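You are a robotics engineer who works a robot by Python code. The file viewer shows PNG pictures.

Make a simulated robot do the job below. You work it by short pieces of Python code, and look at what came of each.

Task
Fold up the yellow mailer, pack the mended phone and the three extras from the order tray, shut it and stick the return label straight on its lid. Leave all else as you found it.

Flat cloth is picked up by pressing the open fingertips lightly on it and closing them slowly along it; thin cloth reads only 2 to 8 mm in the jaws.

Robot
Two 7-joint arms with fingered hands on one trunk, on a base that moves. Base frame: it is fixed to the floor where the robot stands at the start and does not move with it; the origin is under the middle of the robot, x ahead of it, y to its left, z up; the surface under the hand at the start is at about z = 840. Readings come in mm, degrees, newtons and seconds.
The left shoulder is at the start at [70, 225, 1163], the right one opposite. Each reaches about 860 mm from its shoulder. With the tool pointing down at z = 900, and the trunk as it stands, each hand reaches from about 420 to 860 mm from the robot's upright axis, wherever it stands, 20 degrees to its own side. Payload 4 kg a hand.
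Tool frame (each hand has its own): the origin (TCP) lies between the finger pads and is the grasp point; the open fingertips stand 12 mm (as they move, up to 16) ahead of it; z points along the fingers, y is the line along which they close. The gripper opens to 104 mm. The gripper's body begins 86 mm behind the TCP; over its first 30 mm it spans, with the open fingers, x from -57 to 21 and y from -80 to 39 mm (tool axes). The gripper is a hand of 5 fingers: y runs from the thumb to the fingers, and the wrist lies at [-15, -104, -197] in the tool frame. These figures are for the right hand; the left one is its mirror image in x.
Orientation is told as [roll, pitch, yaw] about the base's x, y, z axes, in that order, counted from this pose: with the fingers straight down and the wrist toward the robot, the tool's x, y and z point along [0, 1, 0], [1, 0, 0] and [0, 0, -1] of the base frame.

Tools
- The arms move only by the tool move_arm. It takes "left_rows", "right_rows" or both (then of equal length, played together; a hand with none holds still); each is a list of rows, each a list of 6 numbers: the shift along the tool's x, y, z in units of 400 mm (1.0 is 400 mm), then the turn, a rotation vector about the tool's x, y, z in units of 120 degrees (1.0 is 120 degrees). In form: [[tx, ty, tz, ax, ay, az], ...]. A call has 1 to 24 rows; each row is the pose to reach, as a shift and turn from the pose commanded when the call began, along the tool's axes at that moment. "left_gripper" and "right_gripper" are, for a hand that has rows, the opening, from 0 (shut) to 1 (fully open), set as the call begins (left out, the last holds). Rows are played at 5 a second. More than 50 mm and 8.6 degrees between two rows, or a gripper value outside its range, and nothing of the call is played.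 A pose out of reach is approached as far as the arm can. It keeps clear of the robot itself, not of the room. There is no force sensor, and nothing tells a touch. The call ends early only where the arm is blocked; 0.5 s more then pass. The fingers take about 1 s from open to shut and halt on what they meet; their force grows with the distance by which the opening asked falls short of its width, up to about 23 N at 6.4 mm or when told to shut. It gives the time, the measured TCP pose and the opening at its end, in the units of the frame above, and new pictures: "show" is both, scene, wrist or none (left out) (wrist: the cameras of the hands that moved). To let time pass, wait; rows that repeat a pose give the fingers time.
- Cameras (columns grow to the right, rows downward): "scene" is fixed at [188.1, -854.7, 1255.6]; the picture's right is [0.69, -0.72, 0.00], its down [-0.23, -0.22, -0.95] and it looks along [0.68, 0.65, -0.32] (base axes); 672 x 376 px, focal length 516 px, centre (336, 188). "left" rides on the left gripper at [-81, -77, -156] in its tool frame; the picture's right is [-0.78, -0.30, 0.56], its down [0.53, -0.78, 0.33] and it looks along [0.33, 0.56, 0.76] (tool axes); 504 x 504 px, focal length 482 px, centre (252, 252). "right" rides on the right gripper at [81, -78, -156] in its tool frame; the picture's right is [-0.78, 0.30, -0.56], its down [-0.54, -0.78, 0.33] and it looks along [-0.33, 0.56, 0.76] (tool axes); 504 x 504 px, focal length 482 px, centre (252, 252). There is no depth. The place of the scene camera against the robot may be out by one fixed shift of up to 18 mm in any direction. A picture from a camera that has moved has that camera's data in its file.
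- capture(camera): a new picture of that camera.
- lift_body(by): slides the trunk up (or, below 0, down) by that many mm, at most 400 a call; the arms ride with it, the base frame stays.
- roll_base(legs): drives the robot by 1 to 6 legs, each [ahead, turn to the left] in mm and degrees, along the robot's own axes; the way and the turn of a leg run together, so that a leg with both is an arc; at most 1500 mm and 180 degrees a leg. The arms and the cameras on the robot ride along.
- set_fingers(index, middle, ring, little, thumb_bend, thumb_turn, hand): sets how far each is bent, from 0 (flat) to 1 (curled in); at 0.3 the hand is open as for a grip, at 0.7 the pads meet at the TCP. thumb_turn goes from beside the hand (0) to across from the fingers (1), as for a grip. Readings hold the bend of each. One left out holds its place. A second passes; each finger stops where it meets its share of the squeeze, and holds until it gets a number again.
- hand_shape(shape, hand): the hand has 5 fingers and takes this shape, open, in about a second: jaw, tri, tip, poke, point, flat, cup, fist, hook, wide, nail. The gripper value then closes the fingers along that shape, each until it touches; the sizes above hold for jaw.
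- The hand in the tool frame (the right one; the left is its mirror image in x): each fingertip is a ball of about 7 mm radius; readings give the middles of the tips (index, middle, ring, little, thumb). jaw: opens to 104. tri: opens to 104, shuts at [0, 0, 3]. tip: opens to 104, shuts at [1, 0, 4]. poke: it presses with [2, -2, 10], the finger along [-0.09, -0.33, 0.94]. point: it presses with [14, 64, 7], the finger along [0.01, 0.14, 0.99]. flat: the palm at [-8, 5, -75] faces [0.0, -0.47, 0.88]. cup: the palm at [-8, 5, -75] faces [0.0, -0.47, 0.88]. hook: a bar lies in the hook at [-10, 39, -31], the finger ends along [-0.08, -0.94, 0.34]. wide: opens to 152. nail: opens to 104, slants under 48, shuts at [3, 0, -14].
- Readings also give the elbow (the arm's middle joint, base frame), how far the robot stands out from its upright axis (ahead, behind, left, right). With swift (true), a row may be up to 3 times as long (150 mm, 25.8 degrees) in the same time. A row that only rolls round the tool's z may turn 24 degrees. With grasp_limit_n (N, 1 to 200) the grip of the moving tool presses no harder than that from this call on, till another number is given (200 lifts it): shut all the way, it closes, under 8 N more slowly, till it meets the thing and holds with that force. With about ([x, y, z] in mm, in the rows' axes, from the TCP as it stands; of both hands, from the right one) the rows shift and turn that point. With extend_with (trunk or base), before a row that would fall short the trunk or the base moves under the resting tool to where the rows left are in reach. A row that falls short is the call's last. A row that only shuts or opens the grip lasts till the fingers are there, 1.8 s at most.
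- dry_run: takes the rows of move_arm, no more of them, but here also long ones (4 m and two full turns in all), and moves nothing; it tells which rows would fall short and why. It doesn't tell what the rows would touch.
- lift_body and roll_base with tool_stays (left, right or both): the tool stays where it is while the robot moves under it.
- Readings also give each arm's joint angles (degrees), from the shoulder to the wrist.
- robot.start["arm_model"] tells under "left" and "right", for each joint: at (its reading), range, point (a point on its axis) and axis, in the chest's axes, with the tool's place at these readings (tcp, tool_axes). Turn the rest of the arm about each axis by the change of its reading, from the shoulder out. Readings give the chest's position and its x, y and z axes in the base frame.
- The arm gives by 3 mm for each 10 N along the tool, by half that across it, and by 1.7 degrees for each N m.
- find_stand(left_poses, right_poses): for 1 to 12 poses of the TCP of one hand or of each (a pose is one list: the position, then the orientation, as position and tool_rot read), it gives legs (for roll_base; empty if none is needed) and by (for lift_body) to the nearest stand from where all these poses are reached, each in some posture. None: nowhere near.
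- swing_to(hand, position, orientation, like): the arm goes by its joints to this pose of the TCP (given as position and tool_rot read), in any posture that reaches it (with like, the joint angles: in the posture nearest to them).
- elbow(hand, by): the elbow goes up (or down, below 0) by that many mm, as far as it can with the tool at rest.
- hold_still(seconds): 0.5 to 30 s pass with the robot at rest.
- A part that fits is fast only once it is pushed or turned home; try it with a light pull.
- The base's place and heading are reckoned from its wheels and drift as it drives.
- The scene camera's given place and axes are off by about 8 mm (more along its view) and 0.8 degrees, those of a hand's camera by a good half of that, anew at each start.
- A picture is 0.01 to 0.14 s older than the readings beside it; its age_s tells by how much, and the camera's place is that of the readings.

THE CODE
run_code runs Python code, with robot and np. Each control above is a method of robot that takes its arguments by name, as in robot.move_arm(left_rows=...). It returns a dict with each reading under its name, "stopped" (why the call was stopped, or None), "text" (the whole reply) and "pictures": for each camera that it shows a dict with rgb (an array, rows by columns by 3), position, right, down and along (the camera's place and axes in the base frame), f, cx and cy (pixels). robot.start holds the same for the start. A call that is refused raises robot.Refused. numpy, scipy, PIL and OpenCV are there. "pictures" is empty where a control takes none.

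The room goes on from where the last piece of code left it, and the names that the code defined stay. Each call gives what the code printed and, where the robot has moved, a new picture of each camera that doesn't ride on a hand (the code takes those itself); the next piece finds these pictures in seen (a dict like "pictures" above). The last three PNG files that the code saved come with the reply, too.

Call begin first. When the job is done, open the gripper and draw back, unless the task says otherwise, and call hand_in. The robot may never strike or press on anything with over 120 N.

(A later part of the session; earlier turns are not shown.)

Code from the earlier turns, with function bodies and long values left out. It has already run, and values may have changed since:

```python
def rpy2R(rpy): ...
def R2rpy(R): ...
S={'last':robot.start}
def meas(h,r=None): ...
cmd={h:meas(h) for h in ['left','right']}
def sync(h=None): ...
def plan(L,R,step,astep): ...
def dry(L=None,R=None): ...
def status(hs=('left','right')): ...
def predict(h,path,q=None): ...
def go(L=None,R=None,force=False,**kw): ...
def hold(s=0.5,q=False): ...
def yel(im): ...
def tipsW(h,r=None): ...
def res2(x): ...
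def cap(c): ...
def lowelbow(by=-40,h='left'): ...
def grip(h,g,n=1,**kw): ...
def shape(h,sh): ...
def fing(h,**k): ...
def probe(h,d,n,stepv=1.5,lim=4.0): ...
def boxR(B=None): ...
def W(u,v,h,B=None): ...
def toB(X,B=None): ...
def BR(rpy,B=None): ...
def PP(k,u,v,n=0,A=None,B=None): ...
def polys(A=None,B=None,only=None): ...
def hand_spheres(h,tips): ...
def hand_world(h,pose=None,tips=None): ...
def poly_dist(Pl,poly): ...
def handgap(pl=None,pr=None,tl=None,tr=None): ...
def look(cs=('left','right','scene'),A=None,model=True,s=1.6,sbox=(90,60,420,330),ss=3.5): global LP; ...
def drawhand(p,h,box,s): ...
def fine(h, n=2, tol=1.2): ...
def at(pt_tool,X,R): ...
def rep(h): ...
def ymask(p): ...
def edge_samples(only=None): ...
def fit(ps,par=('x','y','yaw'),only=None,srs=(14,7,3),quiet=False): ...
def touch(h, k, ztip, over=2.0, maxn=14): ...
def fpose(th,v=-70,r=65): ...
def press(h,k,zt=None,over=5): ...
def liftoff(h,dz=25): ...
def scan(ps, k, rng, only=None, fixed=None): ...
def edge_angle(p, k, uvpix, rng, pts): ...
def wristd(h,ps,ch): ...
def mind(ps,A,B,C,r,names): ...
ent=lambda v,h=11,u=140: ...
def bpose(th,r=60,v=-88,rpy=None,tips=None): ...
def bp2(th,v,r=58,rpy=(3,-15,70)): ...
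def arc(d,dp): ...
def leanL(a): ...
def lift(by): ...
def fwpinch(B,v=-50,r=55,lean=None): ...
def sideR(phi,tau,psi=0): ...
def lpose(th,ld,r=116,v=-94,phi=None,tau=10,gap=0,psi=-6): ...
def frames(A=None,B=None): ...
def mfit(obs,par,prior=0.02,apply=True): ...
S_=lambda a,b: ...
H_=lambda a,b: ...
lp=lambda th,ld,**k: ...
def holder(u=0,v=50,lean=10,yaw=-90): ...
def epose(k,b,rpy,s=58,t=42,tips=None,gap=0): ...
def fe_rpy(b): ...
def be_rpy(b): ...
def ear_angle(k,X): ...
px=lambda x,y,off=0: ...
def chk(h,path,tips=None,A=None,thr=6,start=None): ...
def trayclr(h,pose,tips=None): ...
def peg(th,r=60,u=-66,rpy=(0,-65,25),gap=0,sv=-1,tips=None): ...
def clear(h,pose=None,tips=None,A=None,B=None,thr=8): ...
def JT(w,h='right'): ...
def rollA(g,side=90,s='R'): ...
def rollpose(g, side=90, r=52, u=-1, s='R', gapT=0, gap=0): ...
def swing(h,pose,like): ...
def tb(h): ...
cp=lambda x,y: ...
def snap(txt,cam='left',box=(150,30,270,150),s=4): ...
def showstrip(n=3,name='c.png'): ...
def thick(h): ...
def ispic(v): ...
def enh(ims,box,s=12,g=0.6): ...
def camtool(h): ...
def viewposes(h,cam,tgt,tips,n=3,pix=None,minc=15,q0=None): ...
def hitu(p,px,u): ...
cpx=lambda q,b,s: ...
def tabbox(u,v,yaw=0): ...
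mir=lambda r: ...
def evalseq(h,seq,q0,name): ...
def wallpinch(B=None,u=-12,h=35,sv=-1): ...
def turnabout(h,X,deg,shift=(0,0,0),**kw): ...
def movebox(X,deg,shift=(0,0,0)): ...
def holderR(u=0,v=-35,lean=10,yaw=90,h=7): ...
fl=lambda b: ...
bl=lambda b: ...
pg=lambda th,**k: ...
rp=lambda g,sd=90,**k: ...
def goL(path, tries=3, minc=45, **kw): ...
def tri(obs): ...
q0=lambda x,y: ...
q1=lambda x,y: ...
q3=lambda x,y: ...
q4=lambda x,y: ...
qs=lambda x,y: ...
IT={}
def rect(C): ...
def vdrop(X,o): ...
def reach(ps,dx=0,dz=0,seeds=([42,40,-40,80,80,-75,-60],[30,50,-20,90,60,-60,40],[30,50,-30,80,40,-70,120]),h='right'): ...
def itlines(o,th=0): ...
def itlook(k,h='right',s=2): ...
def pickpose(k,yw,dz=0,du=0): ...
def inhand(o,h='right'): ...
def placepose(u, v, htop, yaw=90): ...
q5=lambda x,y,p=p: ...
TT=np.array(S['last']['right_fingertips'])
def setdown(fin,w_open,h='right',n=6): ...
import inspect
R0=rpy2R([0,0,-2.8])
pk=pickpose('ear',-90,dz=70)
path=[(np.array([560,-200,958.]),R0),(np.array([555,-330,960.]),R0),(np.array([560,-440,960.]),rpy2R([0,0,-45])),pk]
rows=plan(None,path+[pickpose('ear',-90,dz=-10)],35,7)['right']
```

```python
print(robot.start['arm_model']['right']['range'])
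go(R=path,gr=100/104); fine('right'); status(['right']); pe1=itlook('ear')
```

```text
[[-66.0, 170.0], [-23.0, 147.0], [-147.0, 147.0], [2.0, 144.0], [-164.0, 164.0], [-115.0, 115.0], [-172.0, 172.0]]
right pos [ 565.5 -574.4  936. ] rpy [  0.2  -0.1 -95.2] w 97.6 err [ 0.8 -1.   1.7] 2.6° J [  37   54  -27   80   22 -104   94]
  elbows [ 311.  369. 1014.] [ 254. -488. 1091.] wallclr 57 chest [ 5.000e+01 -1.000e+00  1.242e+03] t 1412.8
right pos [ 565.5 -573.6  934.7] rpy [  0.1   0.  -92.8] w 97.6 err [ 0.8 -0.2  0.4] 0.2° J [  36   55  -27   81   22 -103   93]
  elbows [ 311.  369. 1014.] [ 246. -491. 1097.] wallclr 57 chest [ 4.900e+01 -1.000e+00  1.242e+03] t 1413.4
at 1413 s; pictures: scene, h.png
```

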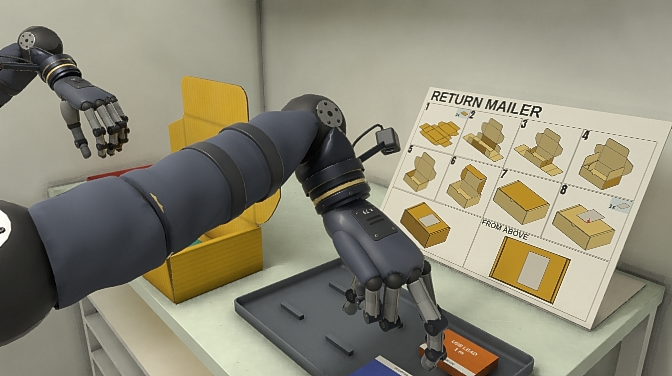

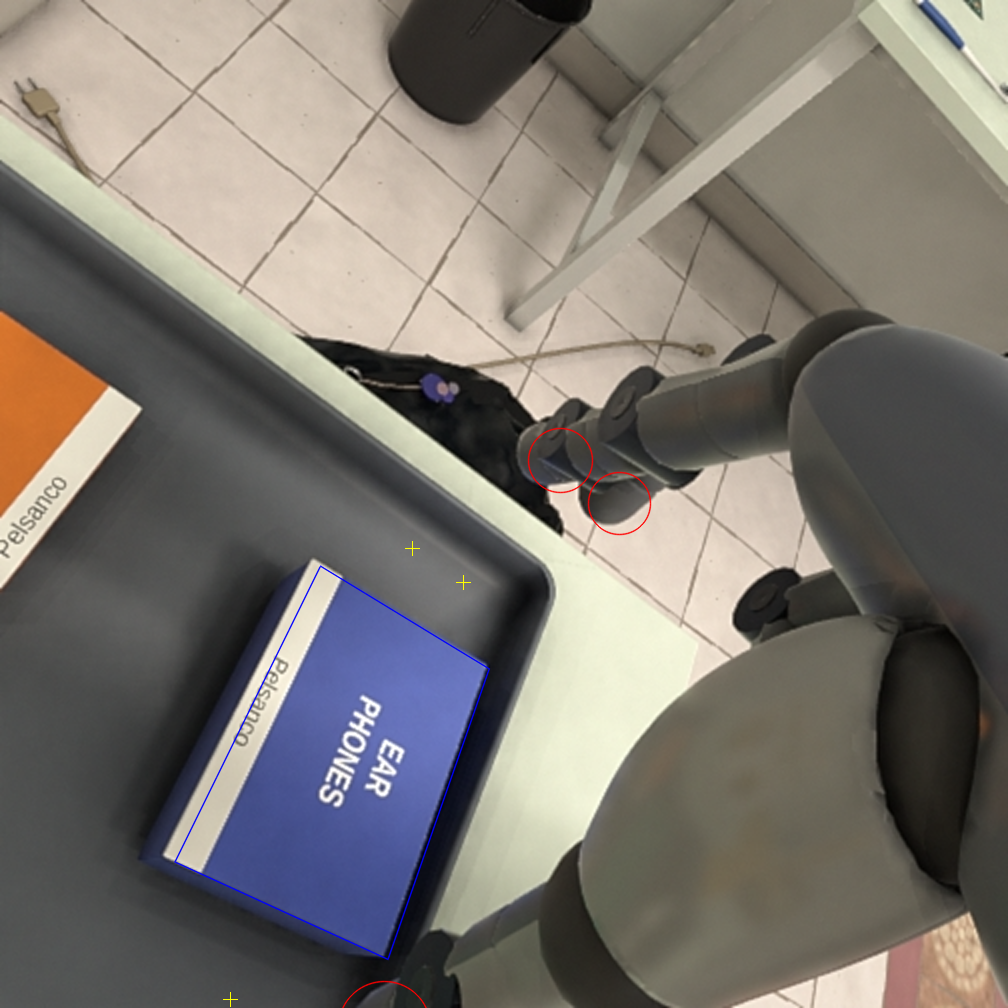

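```python
IT['ear']['x']+=0.8
go(R=pickpose('ear',-90,dz=20),step=20,quiet=True); fine('right'); status(['right']); print(tipsW('right').round(1))
pe2=itlook('ear')
```

```text
right pos [ 564.9 -572.5  885.5] rpy [  0.    0.  -92.4] w 97.6 err [-0.6  0.9  1.2] 0.2° J [ 33  53 -29  78  22 -97  96]
  elbows [ 309.  368. 1012.] [ 243. -482. 1078.] wallclr 58 chest [ 5.000e+01 -1.000e+00  1.242e+03] t 1415.5
[[ 568.4 -629.3  881.4]
 [ 550.8 -628.4  881.7]
 [ 541.2 -563.5  941.6]
 [ 528.4 -560.8  947.6]
 [ 570.2 -515.2  883.6]]
at 1416 s; pictures: scene, h.png
```

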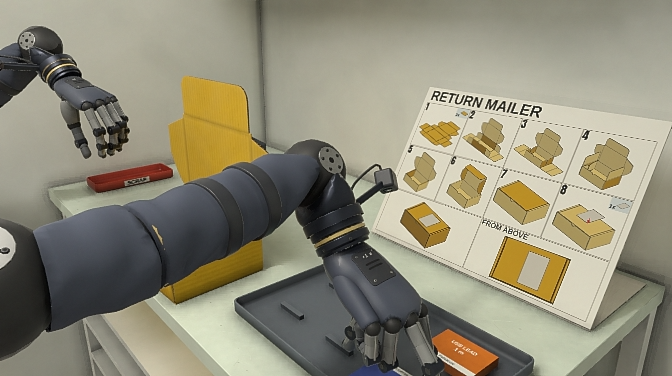

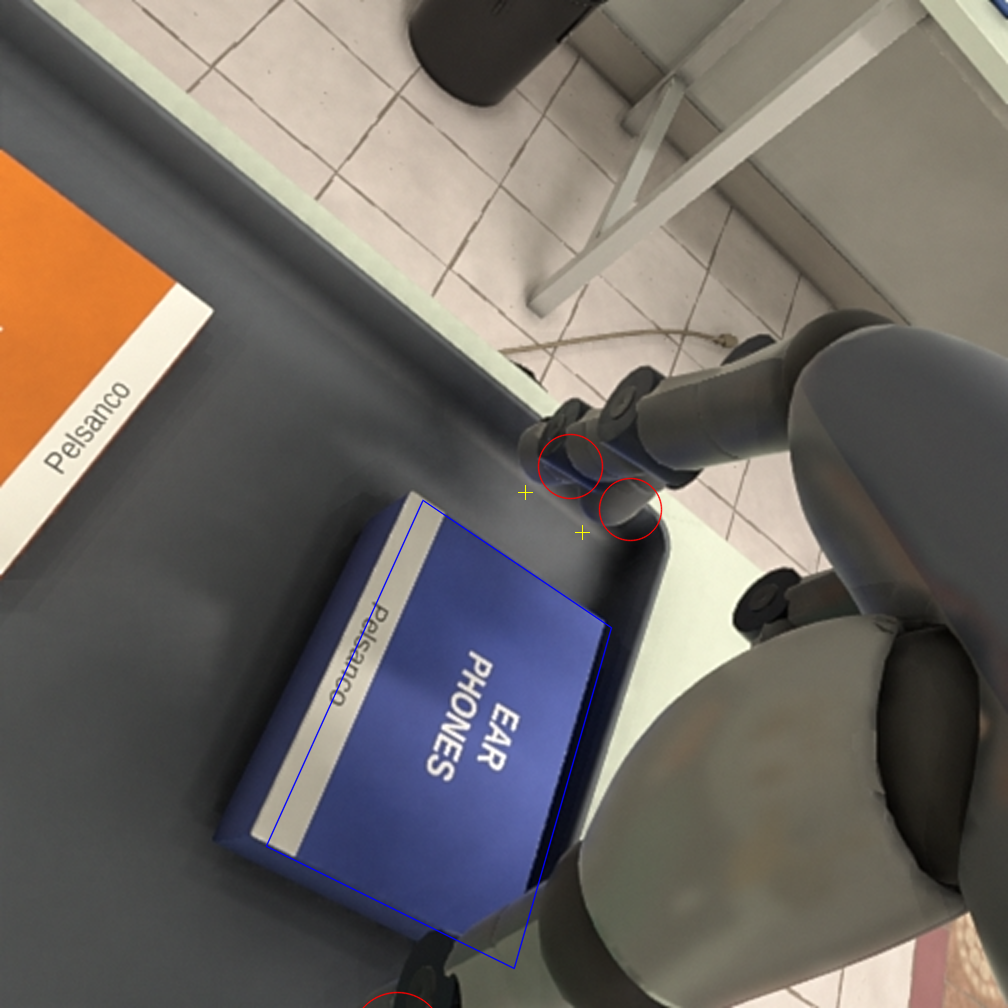

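```python
IT['ear']['x']+=1.0
go(R=pickpose('ear',-90,dz=-5),step=9,gr=92/104); print(tipsW('right').round(1))
grip('right',0,n=8,grasp_limit_n=12); status(['right']); print(tipsW('right').round(1))
pe3=itlook('ear')
```

```text
right pos [ 566.7 -571.7  859.7] rpy [  0.    0.  -92.4] w 94.4 err [0.2 1.7 0.4] 0.2° J [ 32  51 -30  75  20 -94  96]
  elbows [ 309.  368. 1012.] [ 248. -475. 1071.] wallclr 58 chest [ 5.000e+01 -1.000e+00  1.242e+03] t 1416.6
[[ 570.9 -623.1  854.5]
 [ 552.8 -623.8  855.2]
 [ 542.  -563.2  915.1]
 [ 531.7 -560.1  921.3]
 [ 571.3 -517.6  856.9]]
right pos [ 566.4 -574.2  859.5] rpy [  0.    0.  -92.4] w 78.3 err [-0.1 -0.8  0.2] 0.2° J [ 32  52 -30  75  20 -94  96]
  elbows [ 309.  368. 1012.] [ 245. -477. 1070.] wallclr 58 chest [ 5.000e+01 -1.000e+00  1.242e+03] t 1418.9
[[ 570.5 -621.7  853.4]
 [ 553.4 -616.5  855.7]
 [ 541.8 -565.9  923.2]
 [ 531.2 -564.9  929.1]
 [ 569.7 -532.6  857. ]]
at 1419 s; pictures: scene, h.png
```

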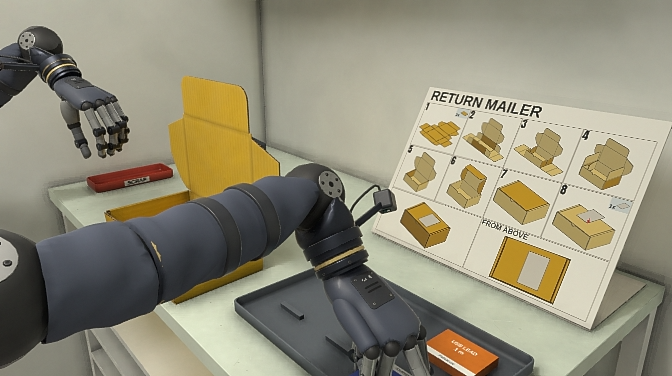

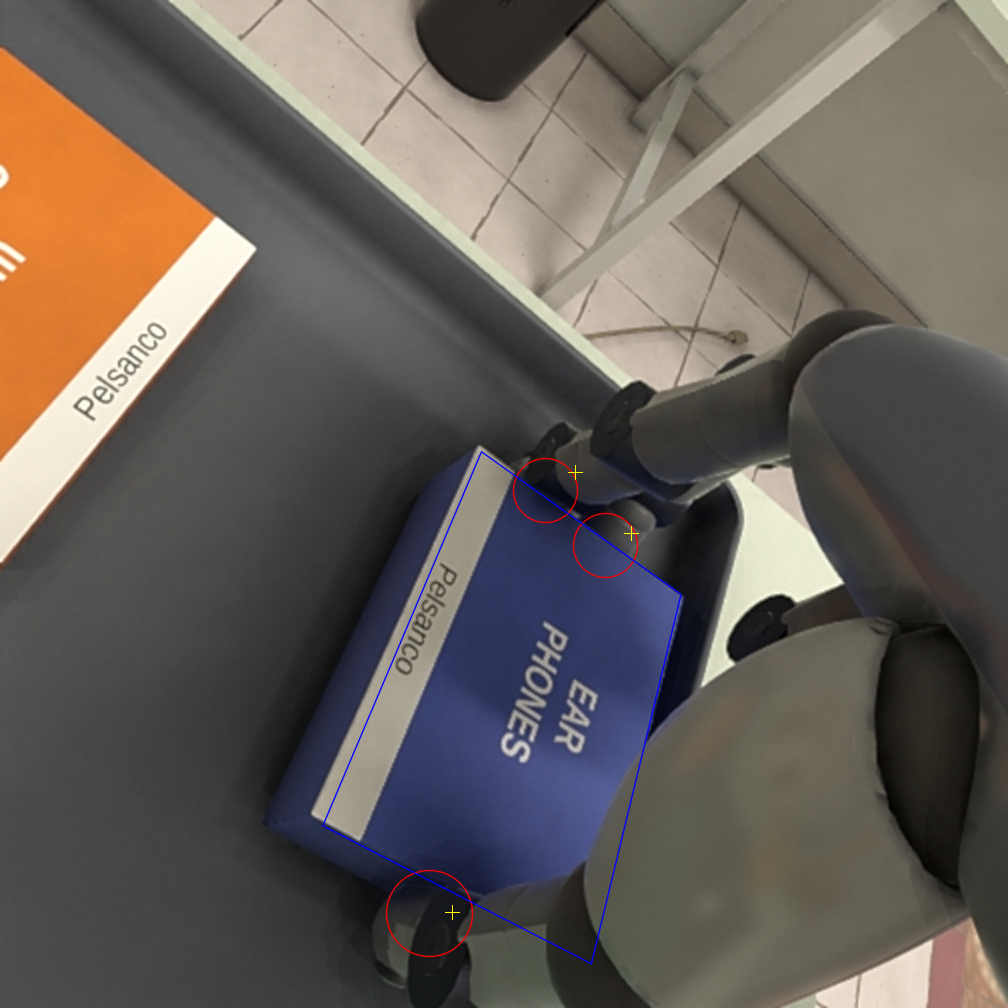

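```python
HC,HR=inhand(IT['ear']); print(HC.round(1))
go(R=(cmd['right'][0]+[0,0,8],None),step=4,quiet=True)
go(R=(cmd['right'][0]+[0,0,32],None),step=10)
P,R=meas('right'); o=dict(IT['ear']); c=P+R@HC; o.update(x=c[0],y=c[1],z=c[2]); IT['held']=o
pe4=itlook('held'); print(np.array(S['last']['right_fingertips']).round(1))
fin=placepose(5,42,15.5+19,yaw=90); print(fin[0].round(1),R2rpy(fin[1]).round(1),toB(fin[0]).round(1))
up=(np.array([cmd['right'][0][0],cmd['right'][0][1],955.]),cmd['right'][1])
above=(np.array([fin[0][0],fin[0][1],956.]),fin[1])
path=[up,(np.array([560,-440,960.]),rpy2R([0,0,-45])),(np.array([555,-330,960.]),R0),(np.array([560,-200,958.]),R0),above]
print(chk('right',path+[fin],thr=15))
```

```text
[ 0.1 -0.8 -4.8]
right pos [ 566.2 -572.1  899.9] rpy [  0.1   0.  -92.4] w 79.5 err [-0.3  1.3  0.6] 0.2° J [ 34  54 -28  79  22 -99  94]
  elbows [ 309.  368. 1012.] [ 244. -485. 1082.] wallclr 58 chest [ 5.000e+01 -1.000e+00  1.242e+03] t 1420.9
[[  8.4  46.9   6.1]
 [ -9.1  43.3   3.8]
 [-24.6  -3.5 -65.8]
 [-37.5  -5.6 -70.3]
 [  0.1 -41.4   4.4]]
[593.  -70.7 873.2] [ 0.   0.  -2.6] [ 5.8 41.9 29.7]
{'hand': (-4, 'i1', 'cam'), 'lid': ('m1', 2.2), 'back': ('m1', 2.2)}
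at 1421 s; pictures: scene, h.png
```

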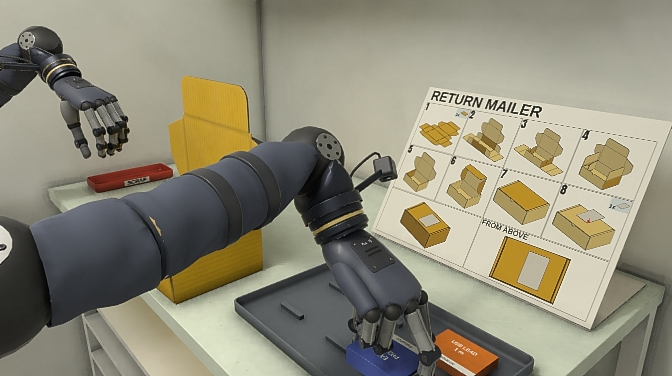

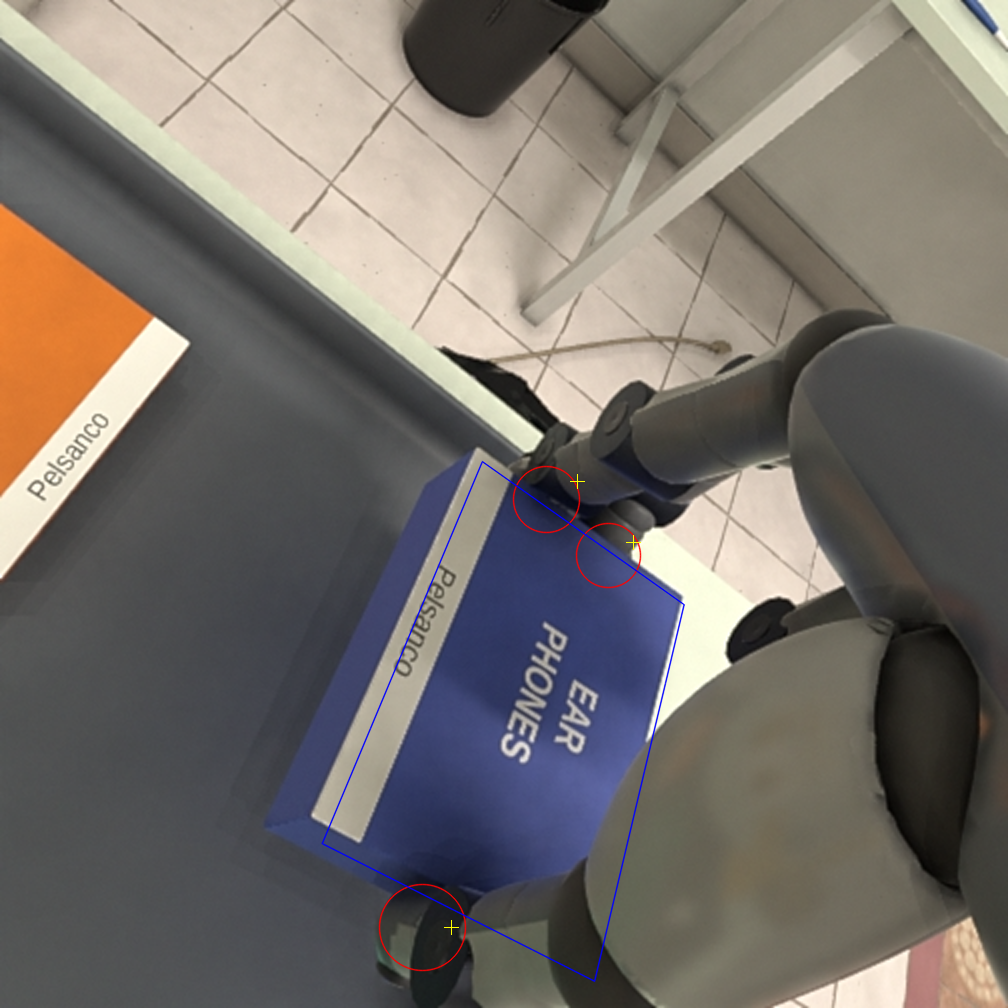

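```python
goL((cmd['left'][0]+[0,45,0],cmd['left'][1]))
fin=placepose(0,40,15.5+19,yaw=90); above=(np.array([fin[0][0],fin[0][1],956.]),fin[1]); path[-1]=above
c=chk('right',path+[fin],thr=15); print(c)
assert c['hand'][0]>15
go(R=path,step=25,astep=6); fine('right'); look(model=True)
```

```text
left pos [ 536.1  122.9 1008. ] rpy [  0.  -10.2 -77.2] w 38.7 err [-2.1 -1.   3.9] 2.8° J [ 31  22 -11 109  71 -98 -38]
  elbows [293. 342. 987.] [ 244. -489. 1083.] wallclr 86 chest [  50.   -0. 1242.] t 1423.3
{'hand': (40, 'i1', 'cam'), 'lid': ('m1', 8.3), 'back': ('m1', 8.3), 'front': ('t1', 14.2)}
right pos [565.8 -70.2 953.2] rpy [ 0.1  0.  -2.7] w 78.6 err [-22.1   2.3  -2.8] 0.1° J [  44   23  -54  114   18 -100   60]
  elbows [294. 343. 986.] [ 340. -340. 1027.] wallclr 85 chest [  48.    0. 1241.] t 1430.5
at 1432 s; pictures: scene, s.png, h.png
```

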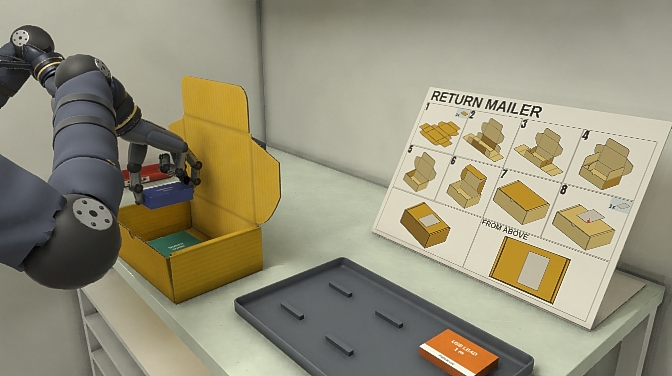

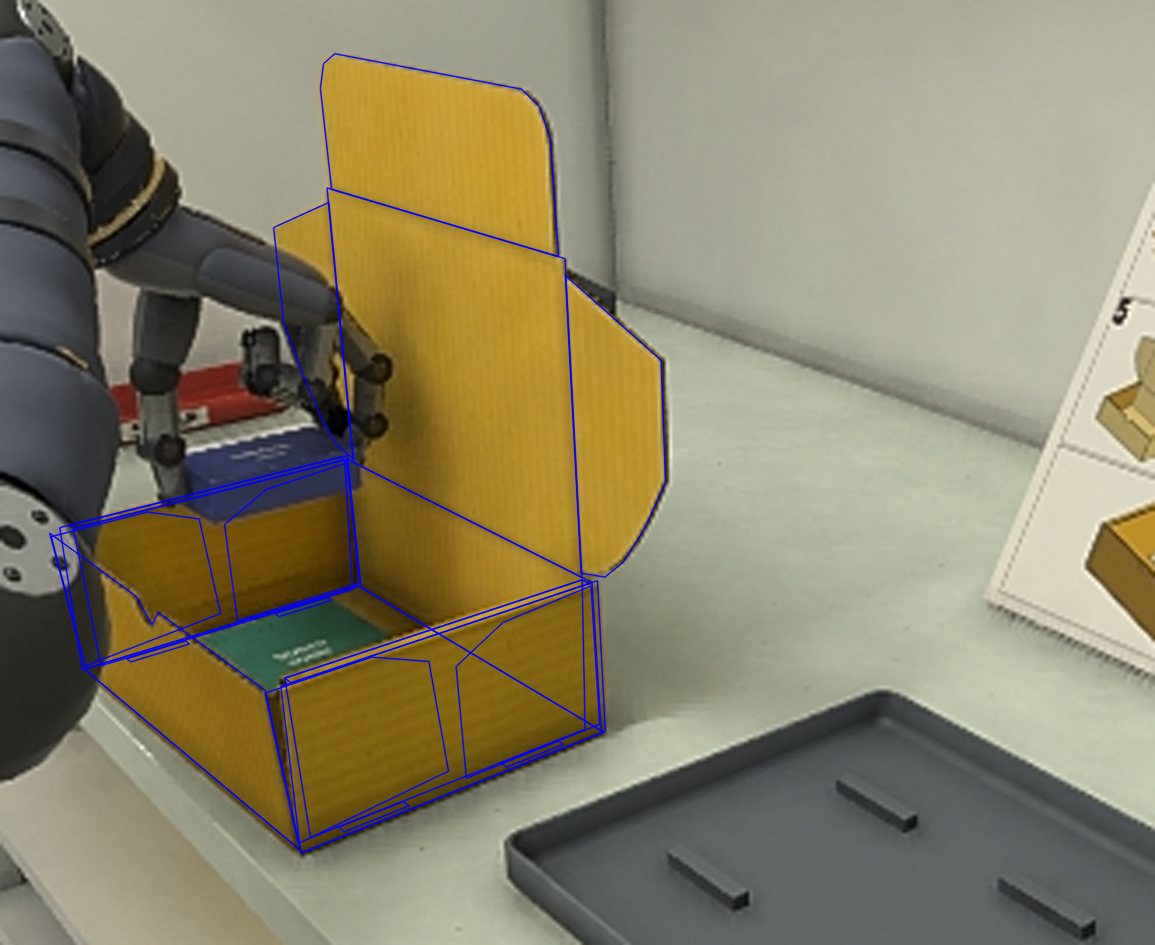

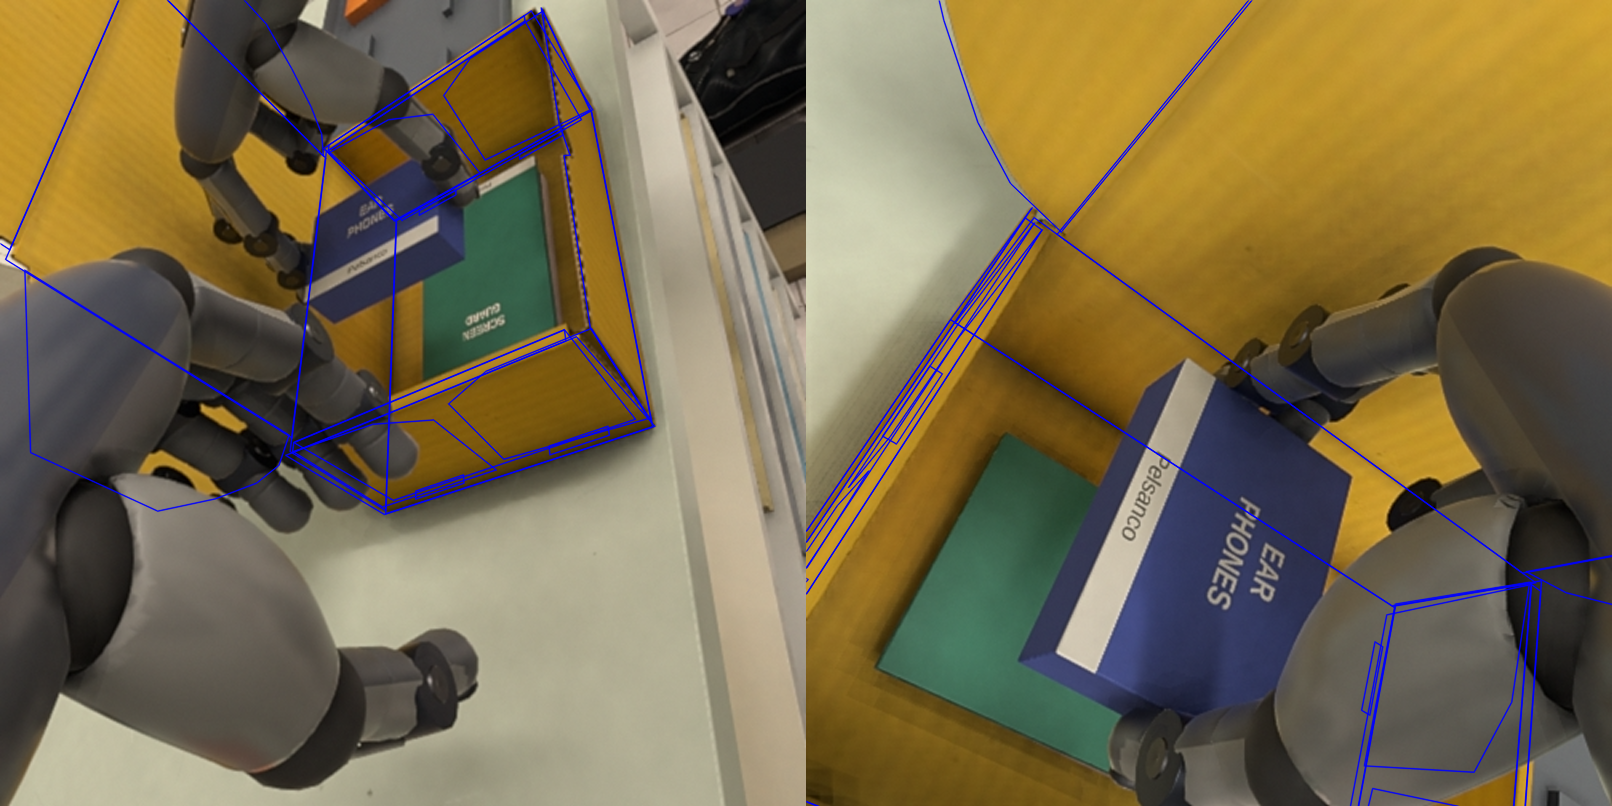

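```python
status(['right']); fine('right'); status(['right']); print(toB(meas('right')[0]).round(1))
assert np.linalg.norm(meas('right')[0]-cmd['right'][0])<3
setdown(fin,92,n=8)
look(model=False,cs=('left','right'))
```

```text
right pos [582.9 -70.6 955.6] rpy [ 0.2  0.1 -2.7] w 78.6 err [-5.   1.9 -0.4] 0.2° J [ 45  22 -53 110  19 -98  58]
  elbows [292. 342. 985.] [ 347. -336. 1030.] wallclr 86 chest [  48.    0. 1241.] t 1431.7
right pos [588.3 -72.9 955.8] rpy [ 0.   0.1 -2.6] w 78.6 err [ 0.4 -0.4 -0.2] 0.1° J [ 46  22 -53 110  20 -98  58]
  elbows [295. 347. 987.] [ 350. -333. 1030.] wallclr 81 chest [  48.    0. 1241.] t 1432.8
[  1.2  39.5 112.3]
[ 1.1 39.3 33.6] -1.6
[-0.  39.9 32.3] -1.4
[ 0.3 40.  30.4] -1.8
[ 0.5 40.4 30.2] -0.5
[ 1.1 39.5 29.7] 0.5
[ 1.2 40.7 28.4] 0.7
[ 1.7 39.8 27.4] 1.2
94.1 [[49.8, 47.1, 22.8], [52.7, 28.8, 24.5], [-8.4, 15.2, 84.1], [-55.2, 42.8, 25.2]]
at 1443 s; pictures: scene, h.png
```

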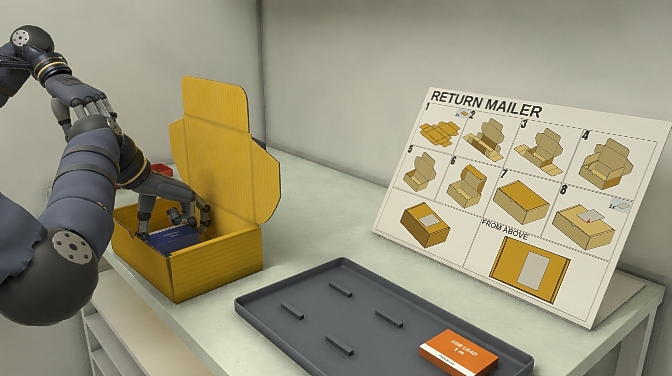

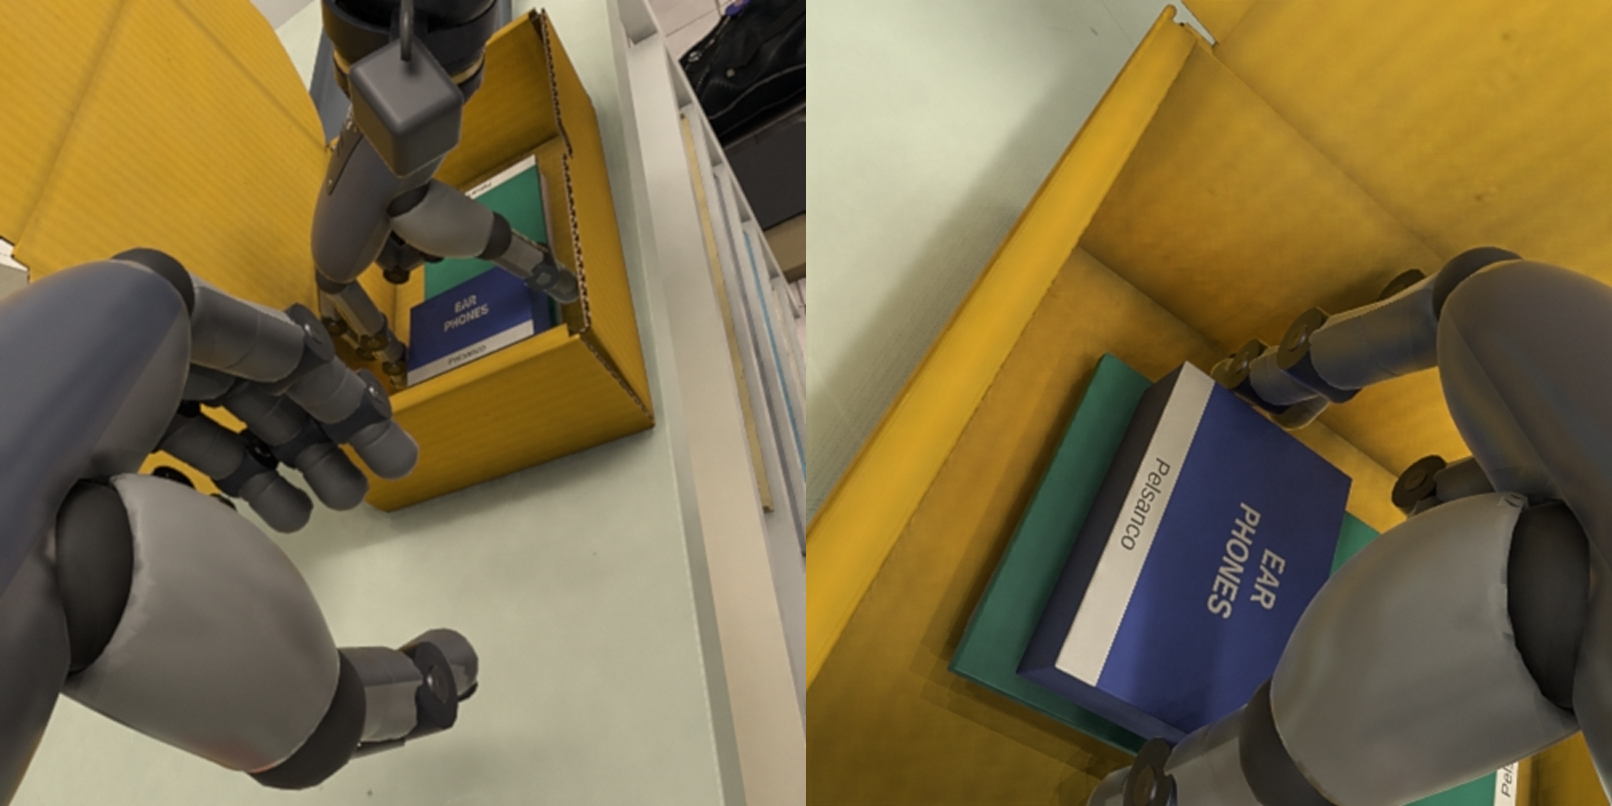

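```python
up1=(cmd['right'][0]+[-2,0,25],cmd['right'][1])
print(chk('right',[up1],thr=15))
go(R=up1,step=8,quiet=True)
up2=(np.array([cmd['right'][0][0]-6,cmd['right'][0][1],958.]),cmd['right'][1])
go(R=up2,step=20,gr=76/104,quiet=True)
pk=pickpose('usb',0,dz=75)
path=[(np.array([560,-200,958.]),R0),(np.array([555,-330,960.]),R0),(np.array([600,-460,955.]),R0),pk]
print(chk('right',path,thr=15)); r=dry(R=path+[pickpose('usb',0,dz=-1)])
rows=plan(None,path+[pickpose('usb',0,dz=-1)],35,7)['right']
for q,e,el,wr in predict('right',rows)[::4]: print(q.round(),round(e,1),el.round())
```

```text
{'front': ('t2', 6.3), 'back': ('m1', 5.1), 'lid': ('m1', 5.1), 'hand': (42, 'i1', 'cam')}
{'hand': (70, 'i1', 'cam')}
every row is in reach
right fingertips at the last pose, as now bent (base frame): [[745.0, -584.0, 850.0], [744.0, -602.0, 850.0], [690.0, -613.0, 910.0], [688.0, -624.0, 916.0], [654.0, -584.0, 851.0]]
[ 43.  26. -50. 115.  20. -99.  58.] 0.0 [ 332. -359. 1028.]
[ 34.  48. -38. 122.  33. -87.  50.] 0.0 [ 257. -463. 1060.]
[ 25.  66. -28. 114.  48. -68.  39.] 0.0 [ 192. -524. 1122.]
[ 30.  67. -27.  89.  61. -59.  15.] 0.0 [ 201. -525. 1130.]
[ 48.  54. -29.  52.  63. -57. -10.] 0.1 [ 276. -489. 1121.]
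at 1445 s; pictures: scene
```

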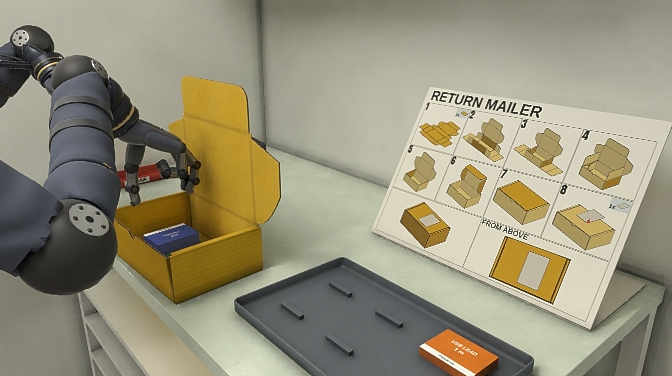

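```python
print(R0.round(3))
import types,builtins
def gnames(co):
    s=set(co.co_names)
    for c_ in co.co_consts:
        if isinstance(c_,types.CodeType): s|=gnames(c_)
    return s
G=globals(); used=set()
for k_,f_ in list(G.items()):
    if isinstance(f_,types.FunctionType) and f_.__globals__ is G: used|={n for n in gnames(f_.__code__) if n in G}
print(sorted(n for n in used if not isinstance(G[n],(types.FunctionType,types.ModuleType))))
print(sorted(k for k,f_ in G.items() if isinstance(f_,types.FunctionType)))
```

```text
[[ 0.049  0.999  0.   ]
 [ 0.999 -0.049  0.   ]
 [ 0.     0.    -1.   ]]
['ALL', 'AM', 'ANG', 'BOX', 'CAL', 'CORR', 'CP', 'CT', 'FL', 'FS', 'FT', 'HC', 'HM', 'HR', 'IT', 'JS', 'LM0', 'LP', 'MCP', 'PAN', 'PT', 'PTL', 'R0', 'RB', 'RPL', 'Rot', 'S', 'SCm', 'T', 'TAB', 'TH', 'TP', 'UE', 'X0', 'ZB', 'ZT', 'c0', 'cams', 'ch0', 'cl', 'cmd', 'obs', 'obs2', 'piv', 'r_', 'robot', 'strip', 'x']
['B2W', 'BR', 'H_', 'JT', 'PP', 'R2rpy', 'S_', 'W', '_cap', '_frames', '_go', '_status', 'ang', 'arc', 'at', 'be_rpy', 'bl', 'boxR', 'bp', 'bp2', 'bpose', 'camtool', 'cap', 'chest', 'chk', 'clear', 'clr', 'corr', 'cp', 'cpx', 'crop', 'drawgrid', 'drawhand', 'dry', 'ear_angle', 'edge_angle', 'edge_samples', 'enh', 'ent', 'epose', 'evalseq', 'f', 'fe_rpy', 'fine', 'fing', 'fit', 'fix', 'fk', 'fl', 'fpose', 'frames', 'fwpinch', 'gnames', 'go', 'goL', 'goc', 'grid_pts', 'grip', 'hand_spheres', 'hand_world', 'handgap', 'hitplane', 'hitu', 'hold', 'holder', 'holderR', 'ik', 'inhand', 'interp', 'ispic', 'itlines', 'itlook', 'leanL', 'least_squares', 'lift', 'liftoff', 'look', 'lowelbow', 'lp', 'lpose', 'meas', 'mfit', 'mind', 'mir', 'mosaic', 'movebox', 'observe', 'ortho', 'overlay', 'peg', 'pg', 'pickpose', 'placepose', 'plan', 'poly_dist', 'polys', 'pre', 'predict', 'press',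 'probe', 'proj', 'px', 'q0', 'q1', 'q3', 'q4', 'q5', 'qs', 'ray', 'reach', 'rect', 'rep', 'res', 'res2', 'rollA', 'rollpose', 'row', 'rp', 'rpy2R', 'samp', 'save', 'scan', 'setdown', 'shape', 'showstrip', 'sideR', 'snap', 'status', 'swing', 'sync', 'tabbox', 'tb', 'thick', 'tipsW', 'toB', 'touch', 'trayclr', 'tri', 'turnabout', 'upd', 'vdrop', 'viewposes', 'wall_y', 'wallpinch', 'wristd', 'yel', 'ymask']
at 1445 s; pictures: none, as the robot has not moved
```

```python
R0=np.array([[0,1,0],[1,0,0],[0,0,-1.]])
hold(0.5,True); sync(); status()
RBX=rpy2R([0,0,-2.8])
pk=pickpose('usb',0,dz=75)
path=[(np.array([560,-200,958.]),RBX),(np.array([555,-330,960.]),RBX),(np.array([600,-460,955.]),RBX),pk]
print(chk('right',path,thr=15)); r=dry(R=path+[pickpose('usb',0,dz=-1)])
```

```text
left pos [ 537.3  123.9 1006.7] rpy [  0.  -10.2 -77.2] w 38.7 err [0. 0. 0.] 0.0° J [ 31  22 -11 108  71 -98 -38]
right pos [580.4 -72.  957.5] rpy [ 0.4 -0.3 -2.6] w 76.1 err [0. 0. 0.] 0.0° J [ 44  22 -52 112  18 -99  58]
  elbows [293. 344. 989.] [ 343. -336. 1029.] wallclr 84 chest [  49.   -0. 1242.] t 1445.4
{'lid': ('m1', 14.5), 'hand': (75, 'i1', 'cam')}
every row is in reach
right fingertips at the last pose, as now bent (base frame): [[719.0, -590.0, 853.0], [717.0, -608.0, 853.0], [664.0, -619.0, 914.0], [662.0, -630.0, 920.0], [627.0, -591.0, 855.0]]
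at 1445 s; pictures: scene
```

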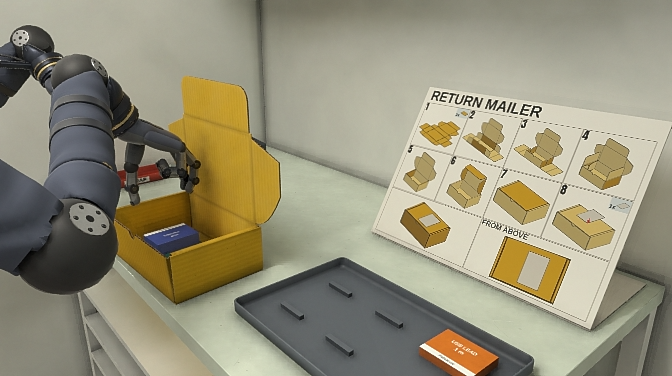

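```python
go(R=path); fine('right'); go(R=pickpose('usb',0,dz=25),step=20,quiet=True); fine('right'); status(['right']); pu1=itlook('usb')
```

```text
right pos [ 672.  -592.5  930.9] rpy [-0.1  0.2 -5.6] w 76.1 err [-2.1  1.4 -1.9] 0.3° J [ 48  55 -28  52  65 -58 -14]
  elbows [293. 344. 989.] [ 274. -489. 1121.] wallclr 84 chest [  48.   -0. 1242.] t 1449.3
right pos [ 674.3 -594.2  884.1] rpy [-0.1 -0.5 -5.6] w 76.1 err [ 0.2 -0.3  1.3] 0.5° J [ 45  51 -27  46  66 -52 -18]
  elbows [293. 344. 989.] [ 280. -476. 1104.] wallclr 84 chest [  49.   -0. 1242.] t 1452.3
at 1452 s; pictures: scene, h.png
```

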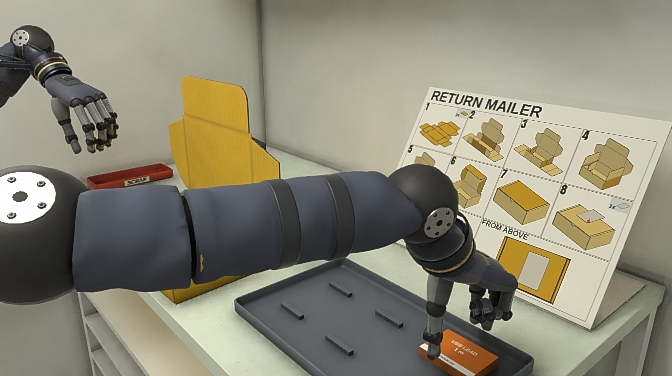

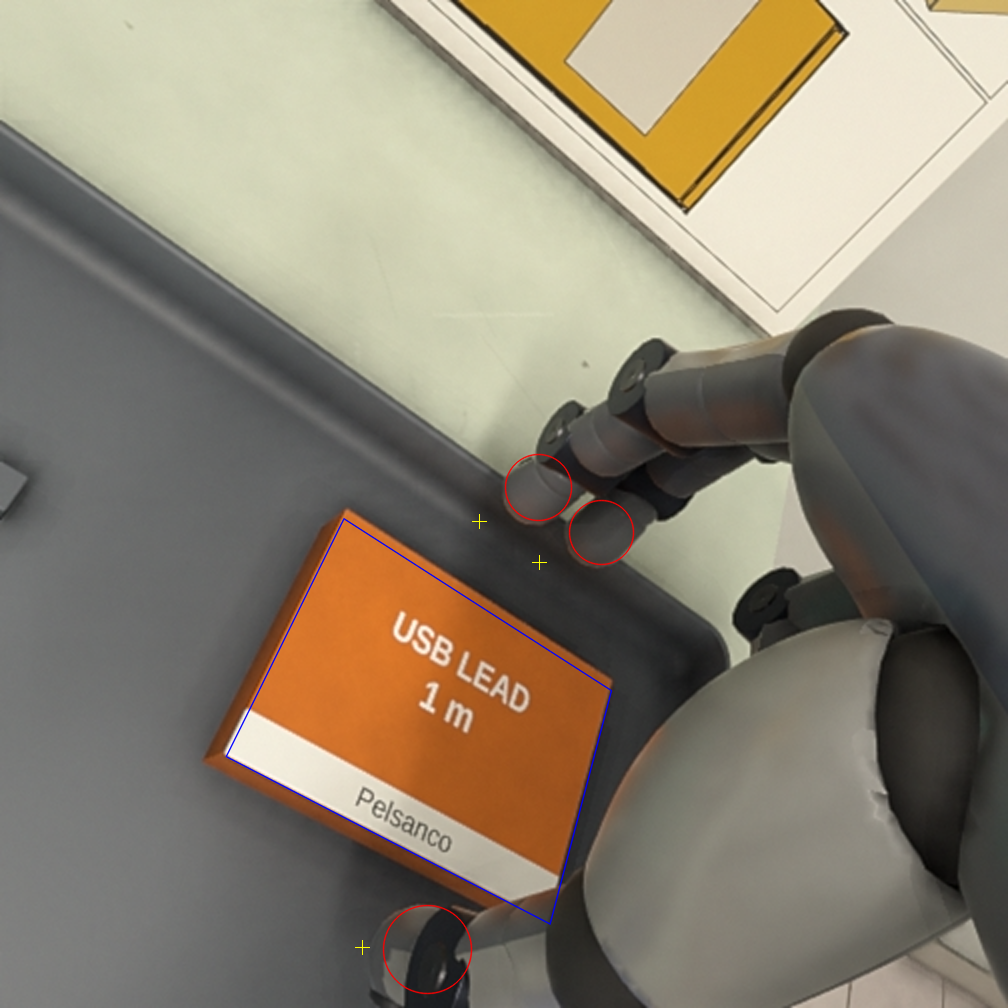

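```python
IT['usb']['x']+=1.0
go(R=pickpose('usb',0,dz=12),step=9,gr=67/104,quiet=True); hold(0.5,True)
go(R=pickpose('usb',0,dz=0),step=4); print(tipsW('right').round(1))
grip('right',0,n=8,grasp_limit_n=12); status(['right']); print(tipsW('right').round(1))
HC,HR=inhand(IT['usb']); print(HC.round(1))
pu2=itlook('usb')
```

```text
right pos [ 675.1 -593.5  859.9] rpy [-0.2 -0.4 -5.6] w 66.4 err [0.  0.4 2.1] 0.5° J [ 45  49 -27  41  66 -49 -22]
  elbows [293. 344. 989.] [ 290. -467. 1096.] wallclr 84 chest [  49.   -0. 1242.] t 1454.8
[[ 715.7 -589.2  856.2]
 [ 714.6 -605.9  855.8]
 [ 664.8 -617.5  914.5]
 [ 663.5 -628.9  922. ]
 [ 633.8 -590.   856.4]]
right pos [ 675.3 -593.5  860. ] rpy [-0.1 -0.5 -5.6] w 48.8 err [0.2 0.4 2.2] 0.5° J [ 45  49 -27  41  66 -49 -22]
  elbows [293. 344. 989.] [ 290. -467. 1096.] wallclr 84 chest [  49.   -0. 1242.] t 1457.0
[[ 707.1 -587.7  856.5]
 [ 705.  -604.5  857. ]
 [ 666.6 -618.   924.2]
 [ 665.1 -629.6  930.7]
 [ 640.2 -589.3  857.1]]
[-0.4 -0.2  2.2]
at 1457 s; pictures: scene, h.png
```

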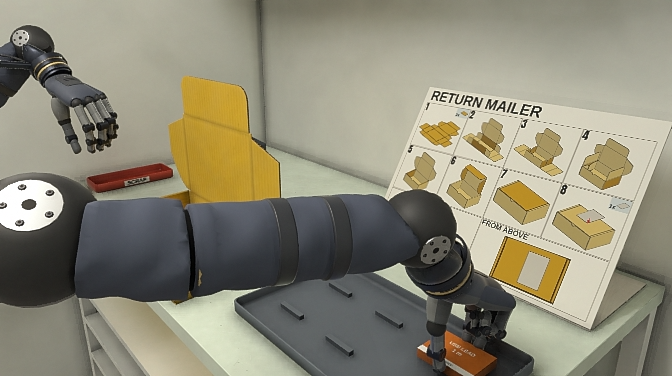

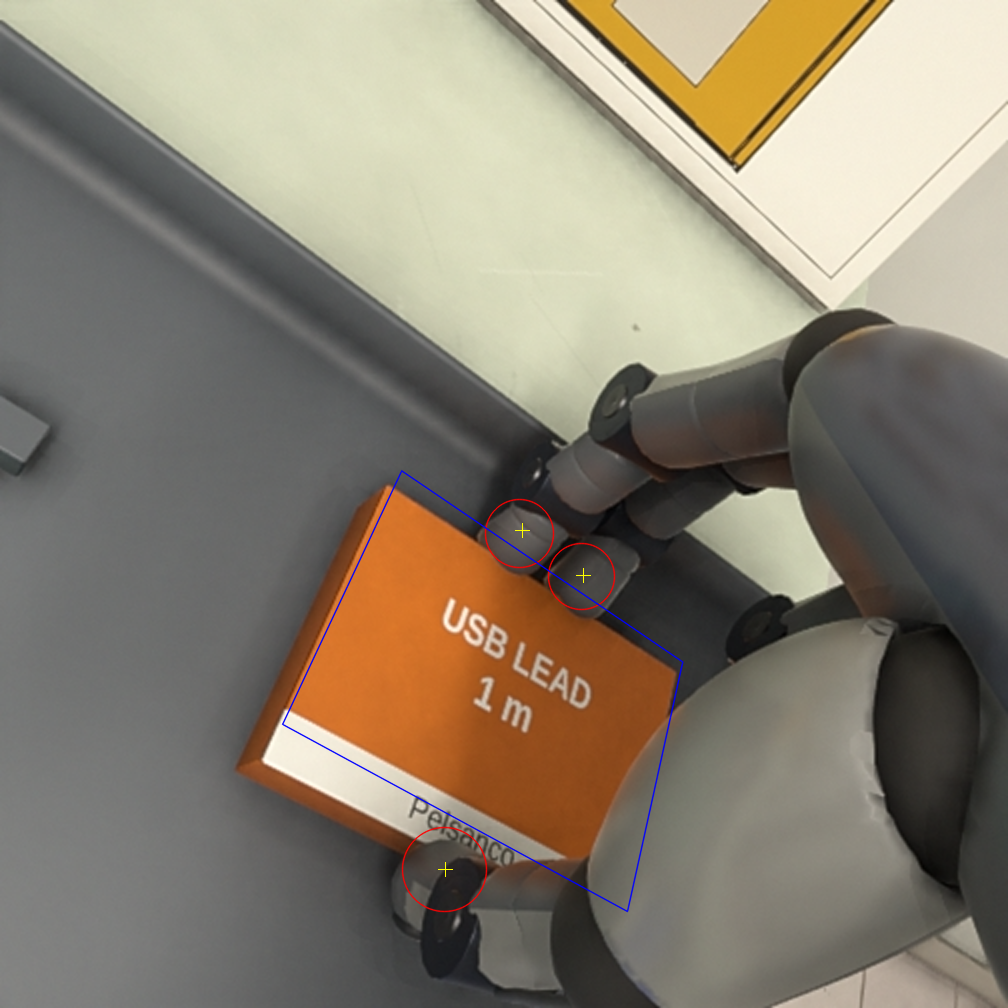

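```python
grip('right',63/104,n=4); 
go(R=(cmd['right'][0]+[-1.5,0,-3.5],None),step=2); print(tipsW('right').round(1))
grip('right',0,n=8,grasp_limit_n=12); status(['right']); print(tipsW('right').round(1))
T_=tipsW('right'); IT['usb']['x']=((T_[0][0]+T_[1][0])/2+T_[4][0])/2
HC,HR=inhand(IT['usb']); print(HC.round(1))
pu3=itlook('usb')
```

```text
right pos [ 672.6 -596.4  856.3] rpy [-0.2 -0.5 -5.6] w 63.9 err [-1.  -2.5  2. ] 0.6° J [ 45  49 -27  41  66 -49 -22]
  elbows [293. 344. 989.] [ 285. -470. 1096.] wallclr 84 chest [  49.   -0. 1242.] t 1459.5
[[ 712.4 -591.7  852.7]
 [ 710.8 -608.3  852.6]
 [ 663.  -620.1  912.5]
 [ 659.6 -630.8  916.8]
 [ 631.9 -592.6  852.8]]
right pos [ 672.2 -596.2  856.3] rpy [-0.1 -0.3 -5.6] w 49.6 err [-1.4 -2.3  2. ] 0.3° J [ 45  49 -27  41  66 -49 -22]
  elbows [293. 344. 989.] [ 289. -467. 1094.] wallclr 84 chest [  48.    0. 1242.] t 1461.2
[[ 703.8 -590.8  852. ]
 [ 702.4 -608.6  852. ]
 [ 662.9 -620.5  919.5]
 [ 660.6 -631.4  924.5]
 [ 638.  -592.9  853. ]]
[ 2.1 -1.9 -1.5]
at 1461 s; pictures: scene, h.png
```

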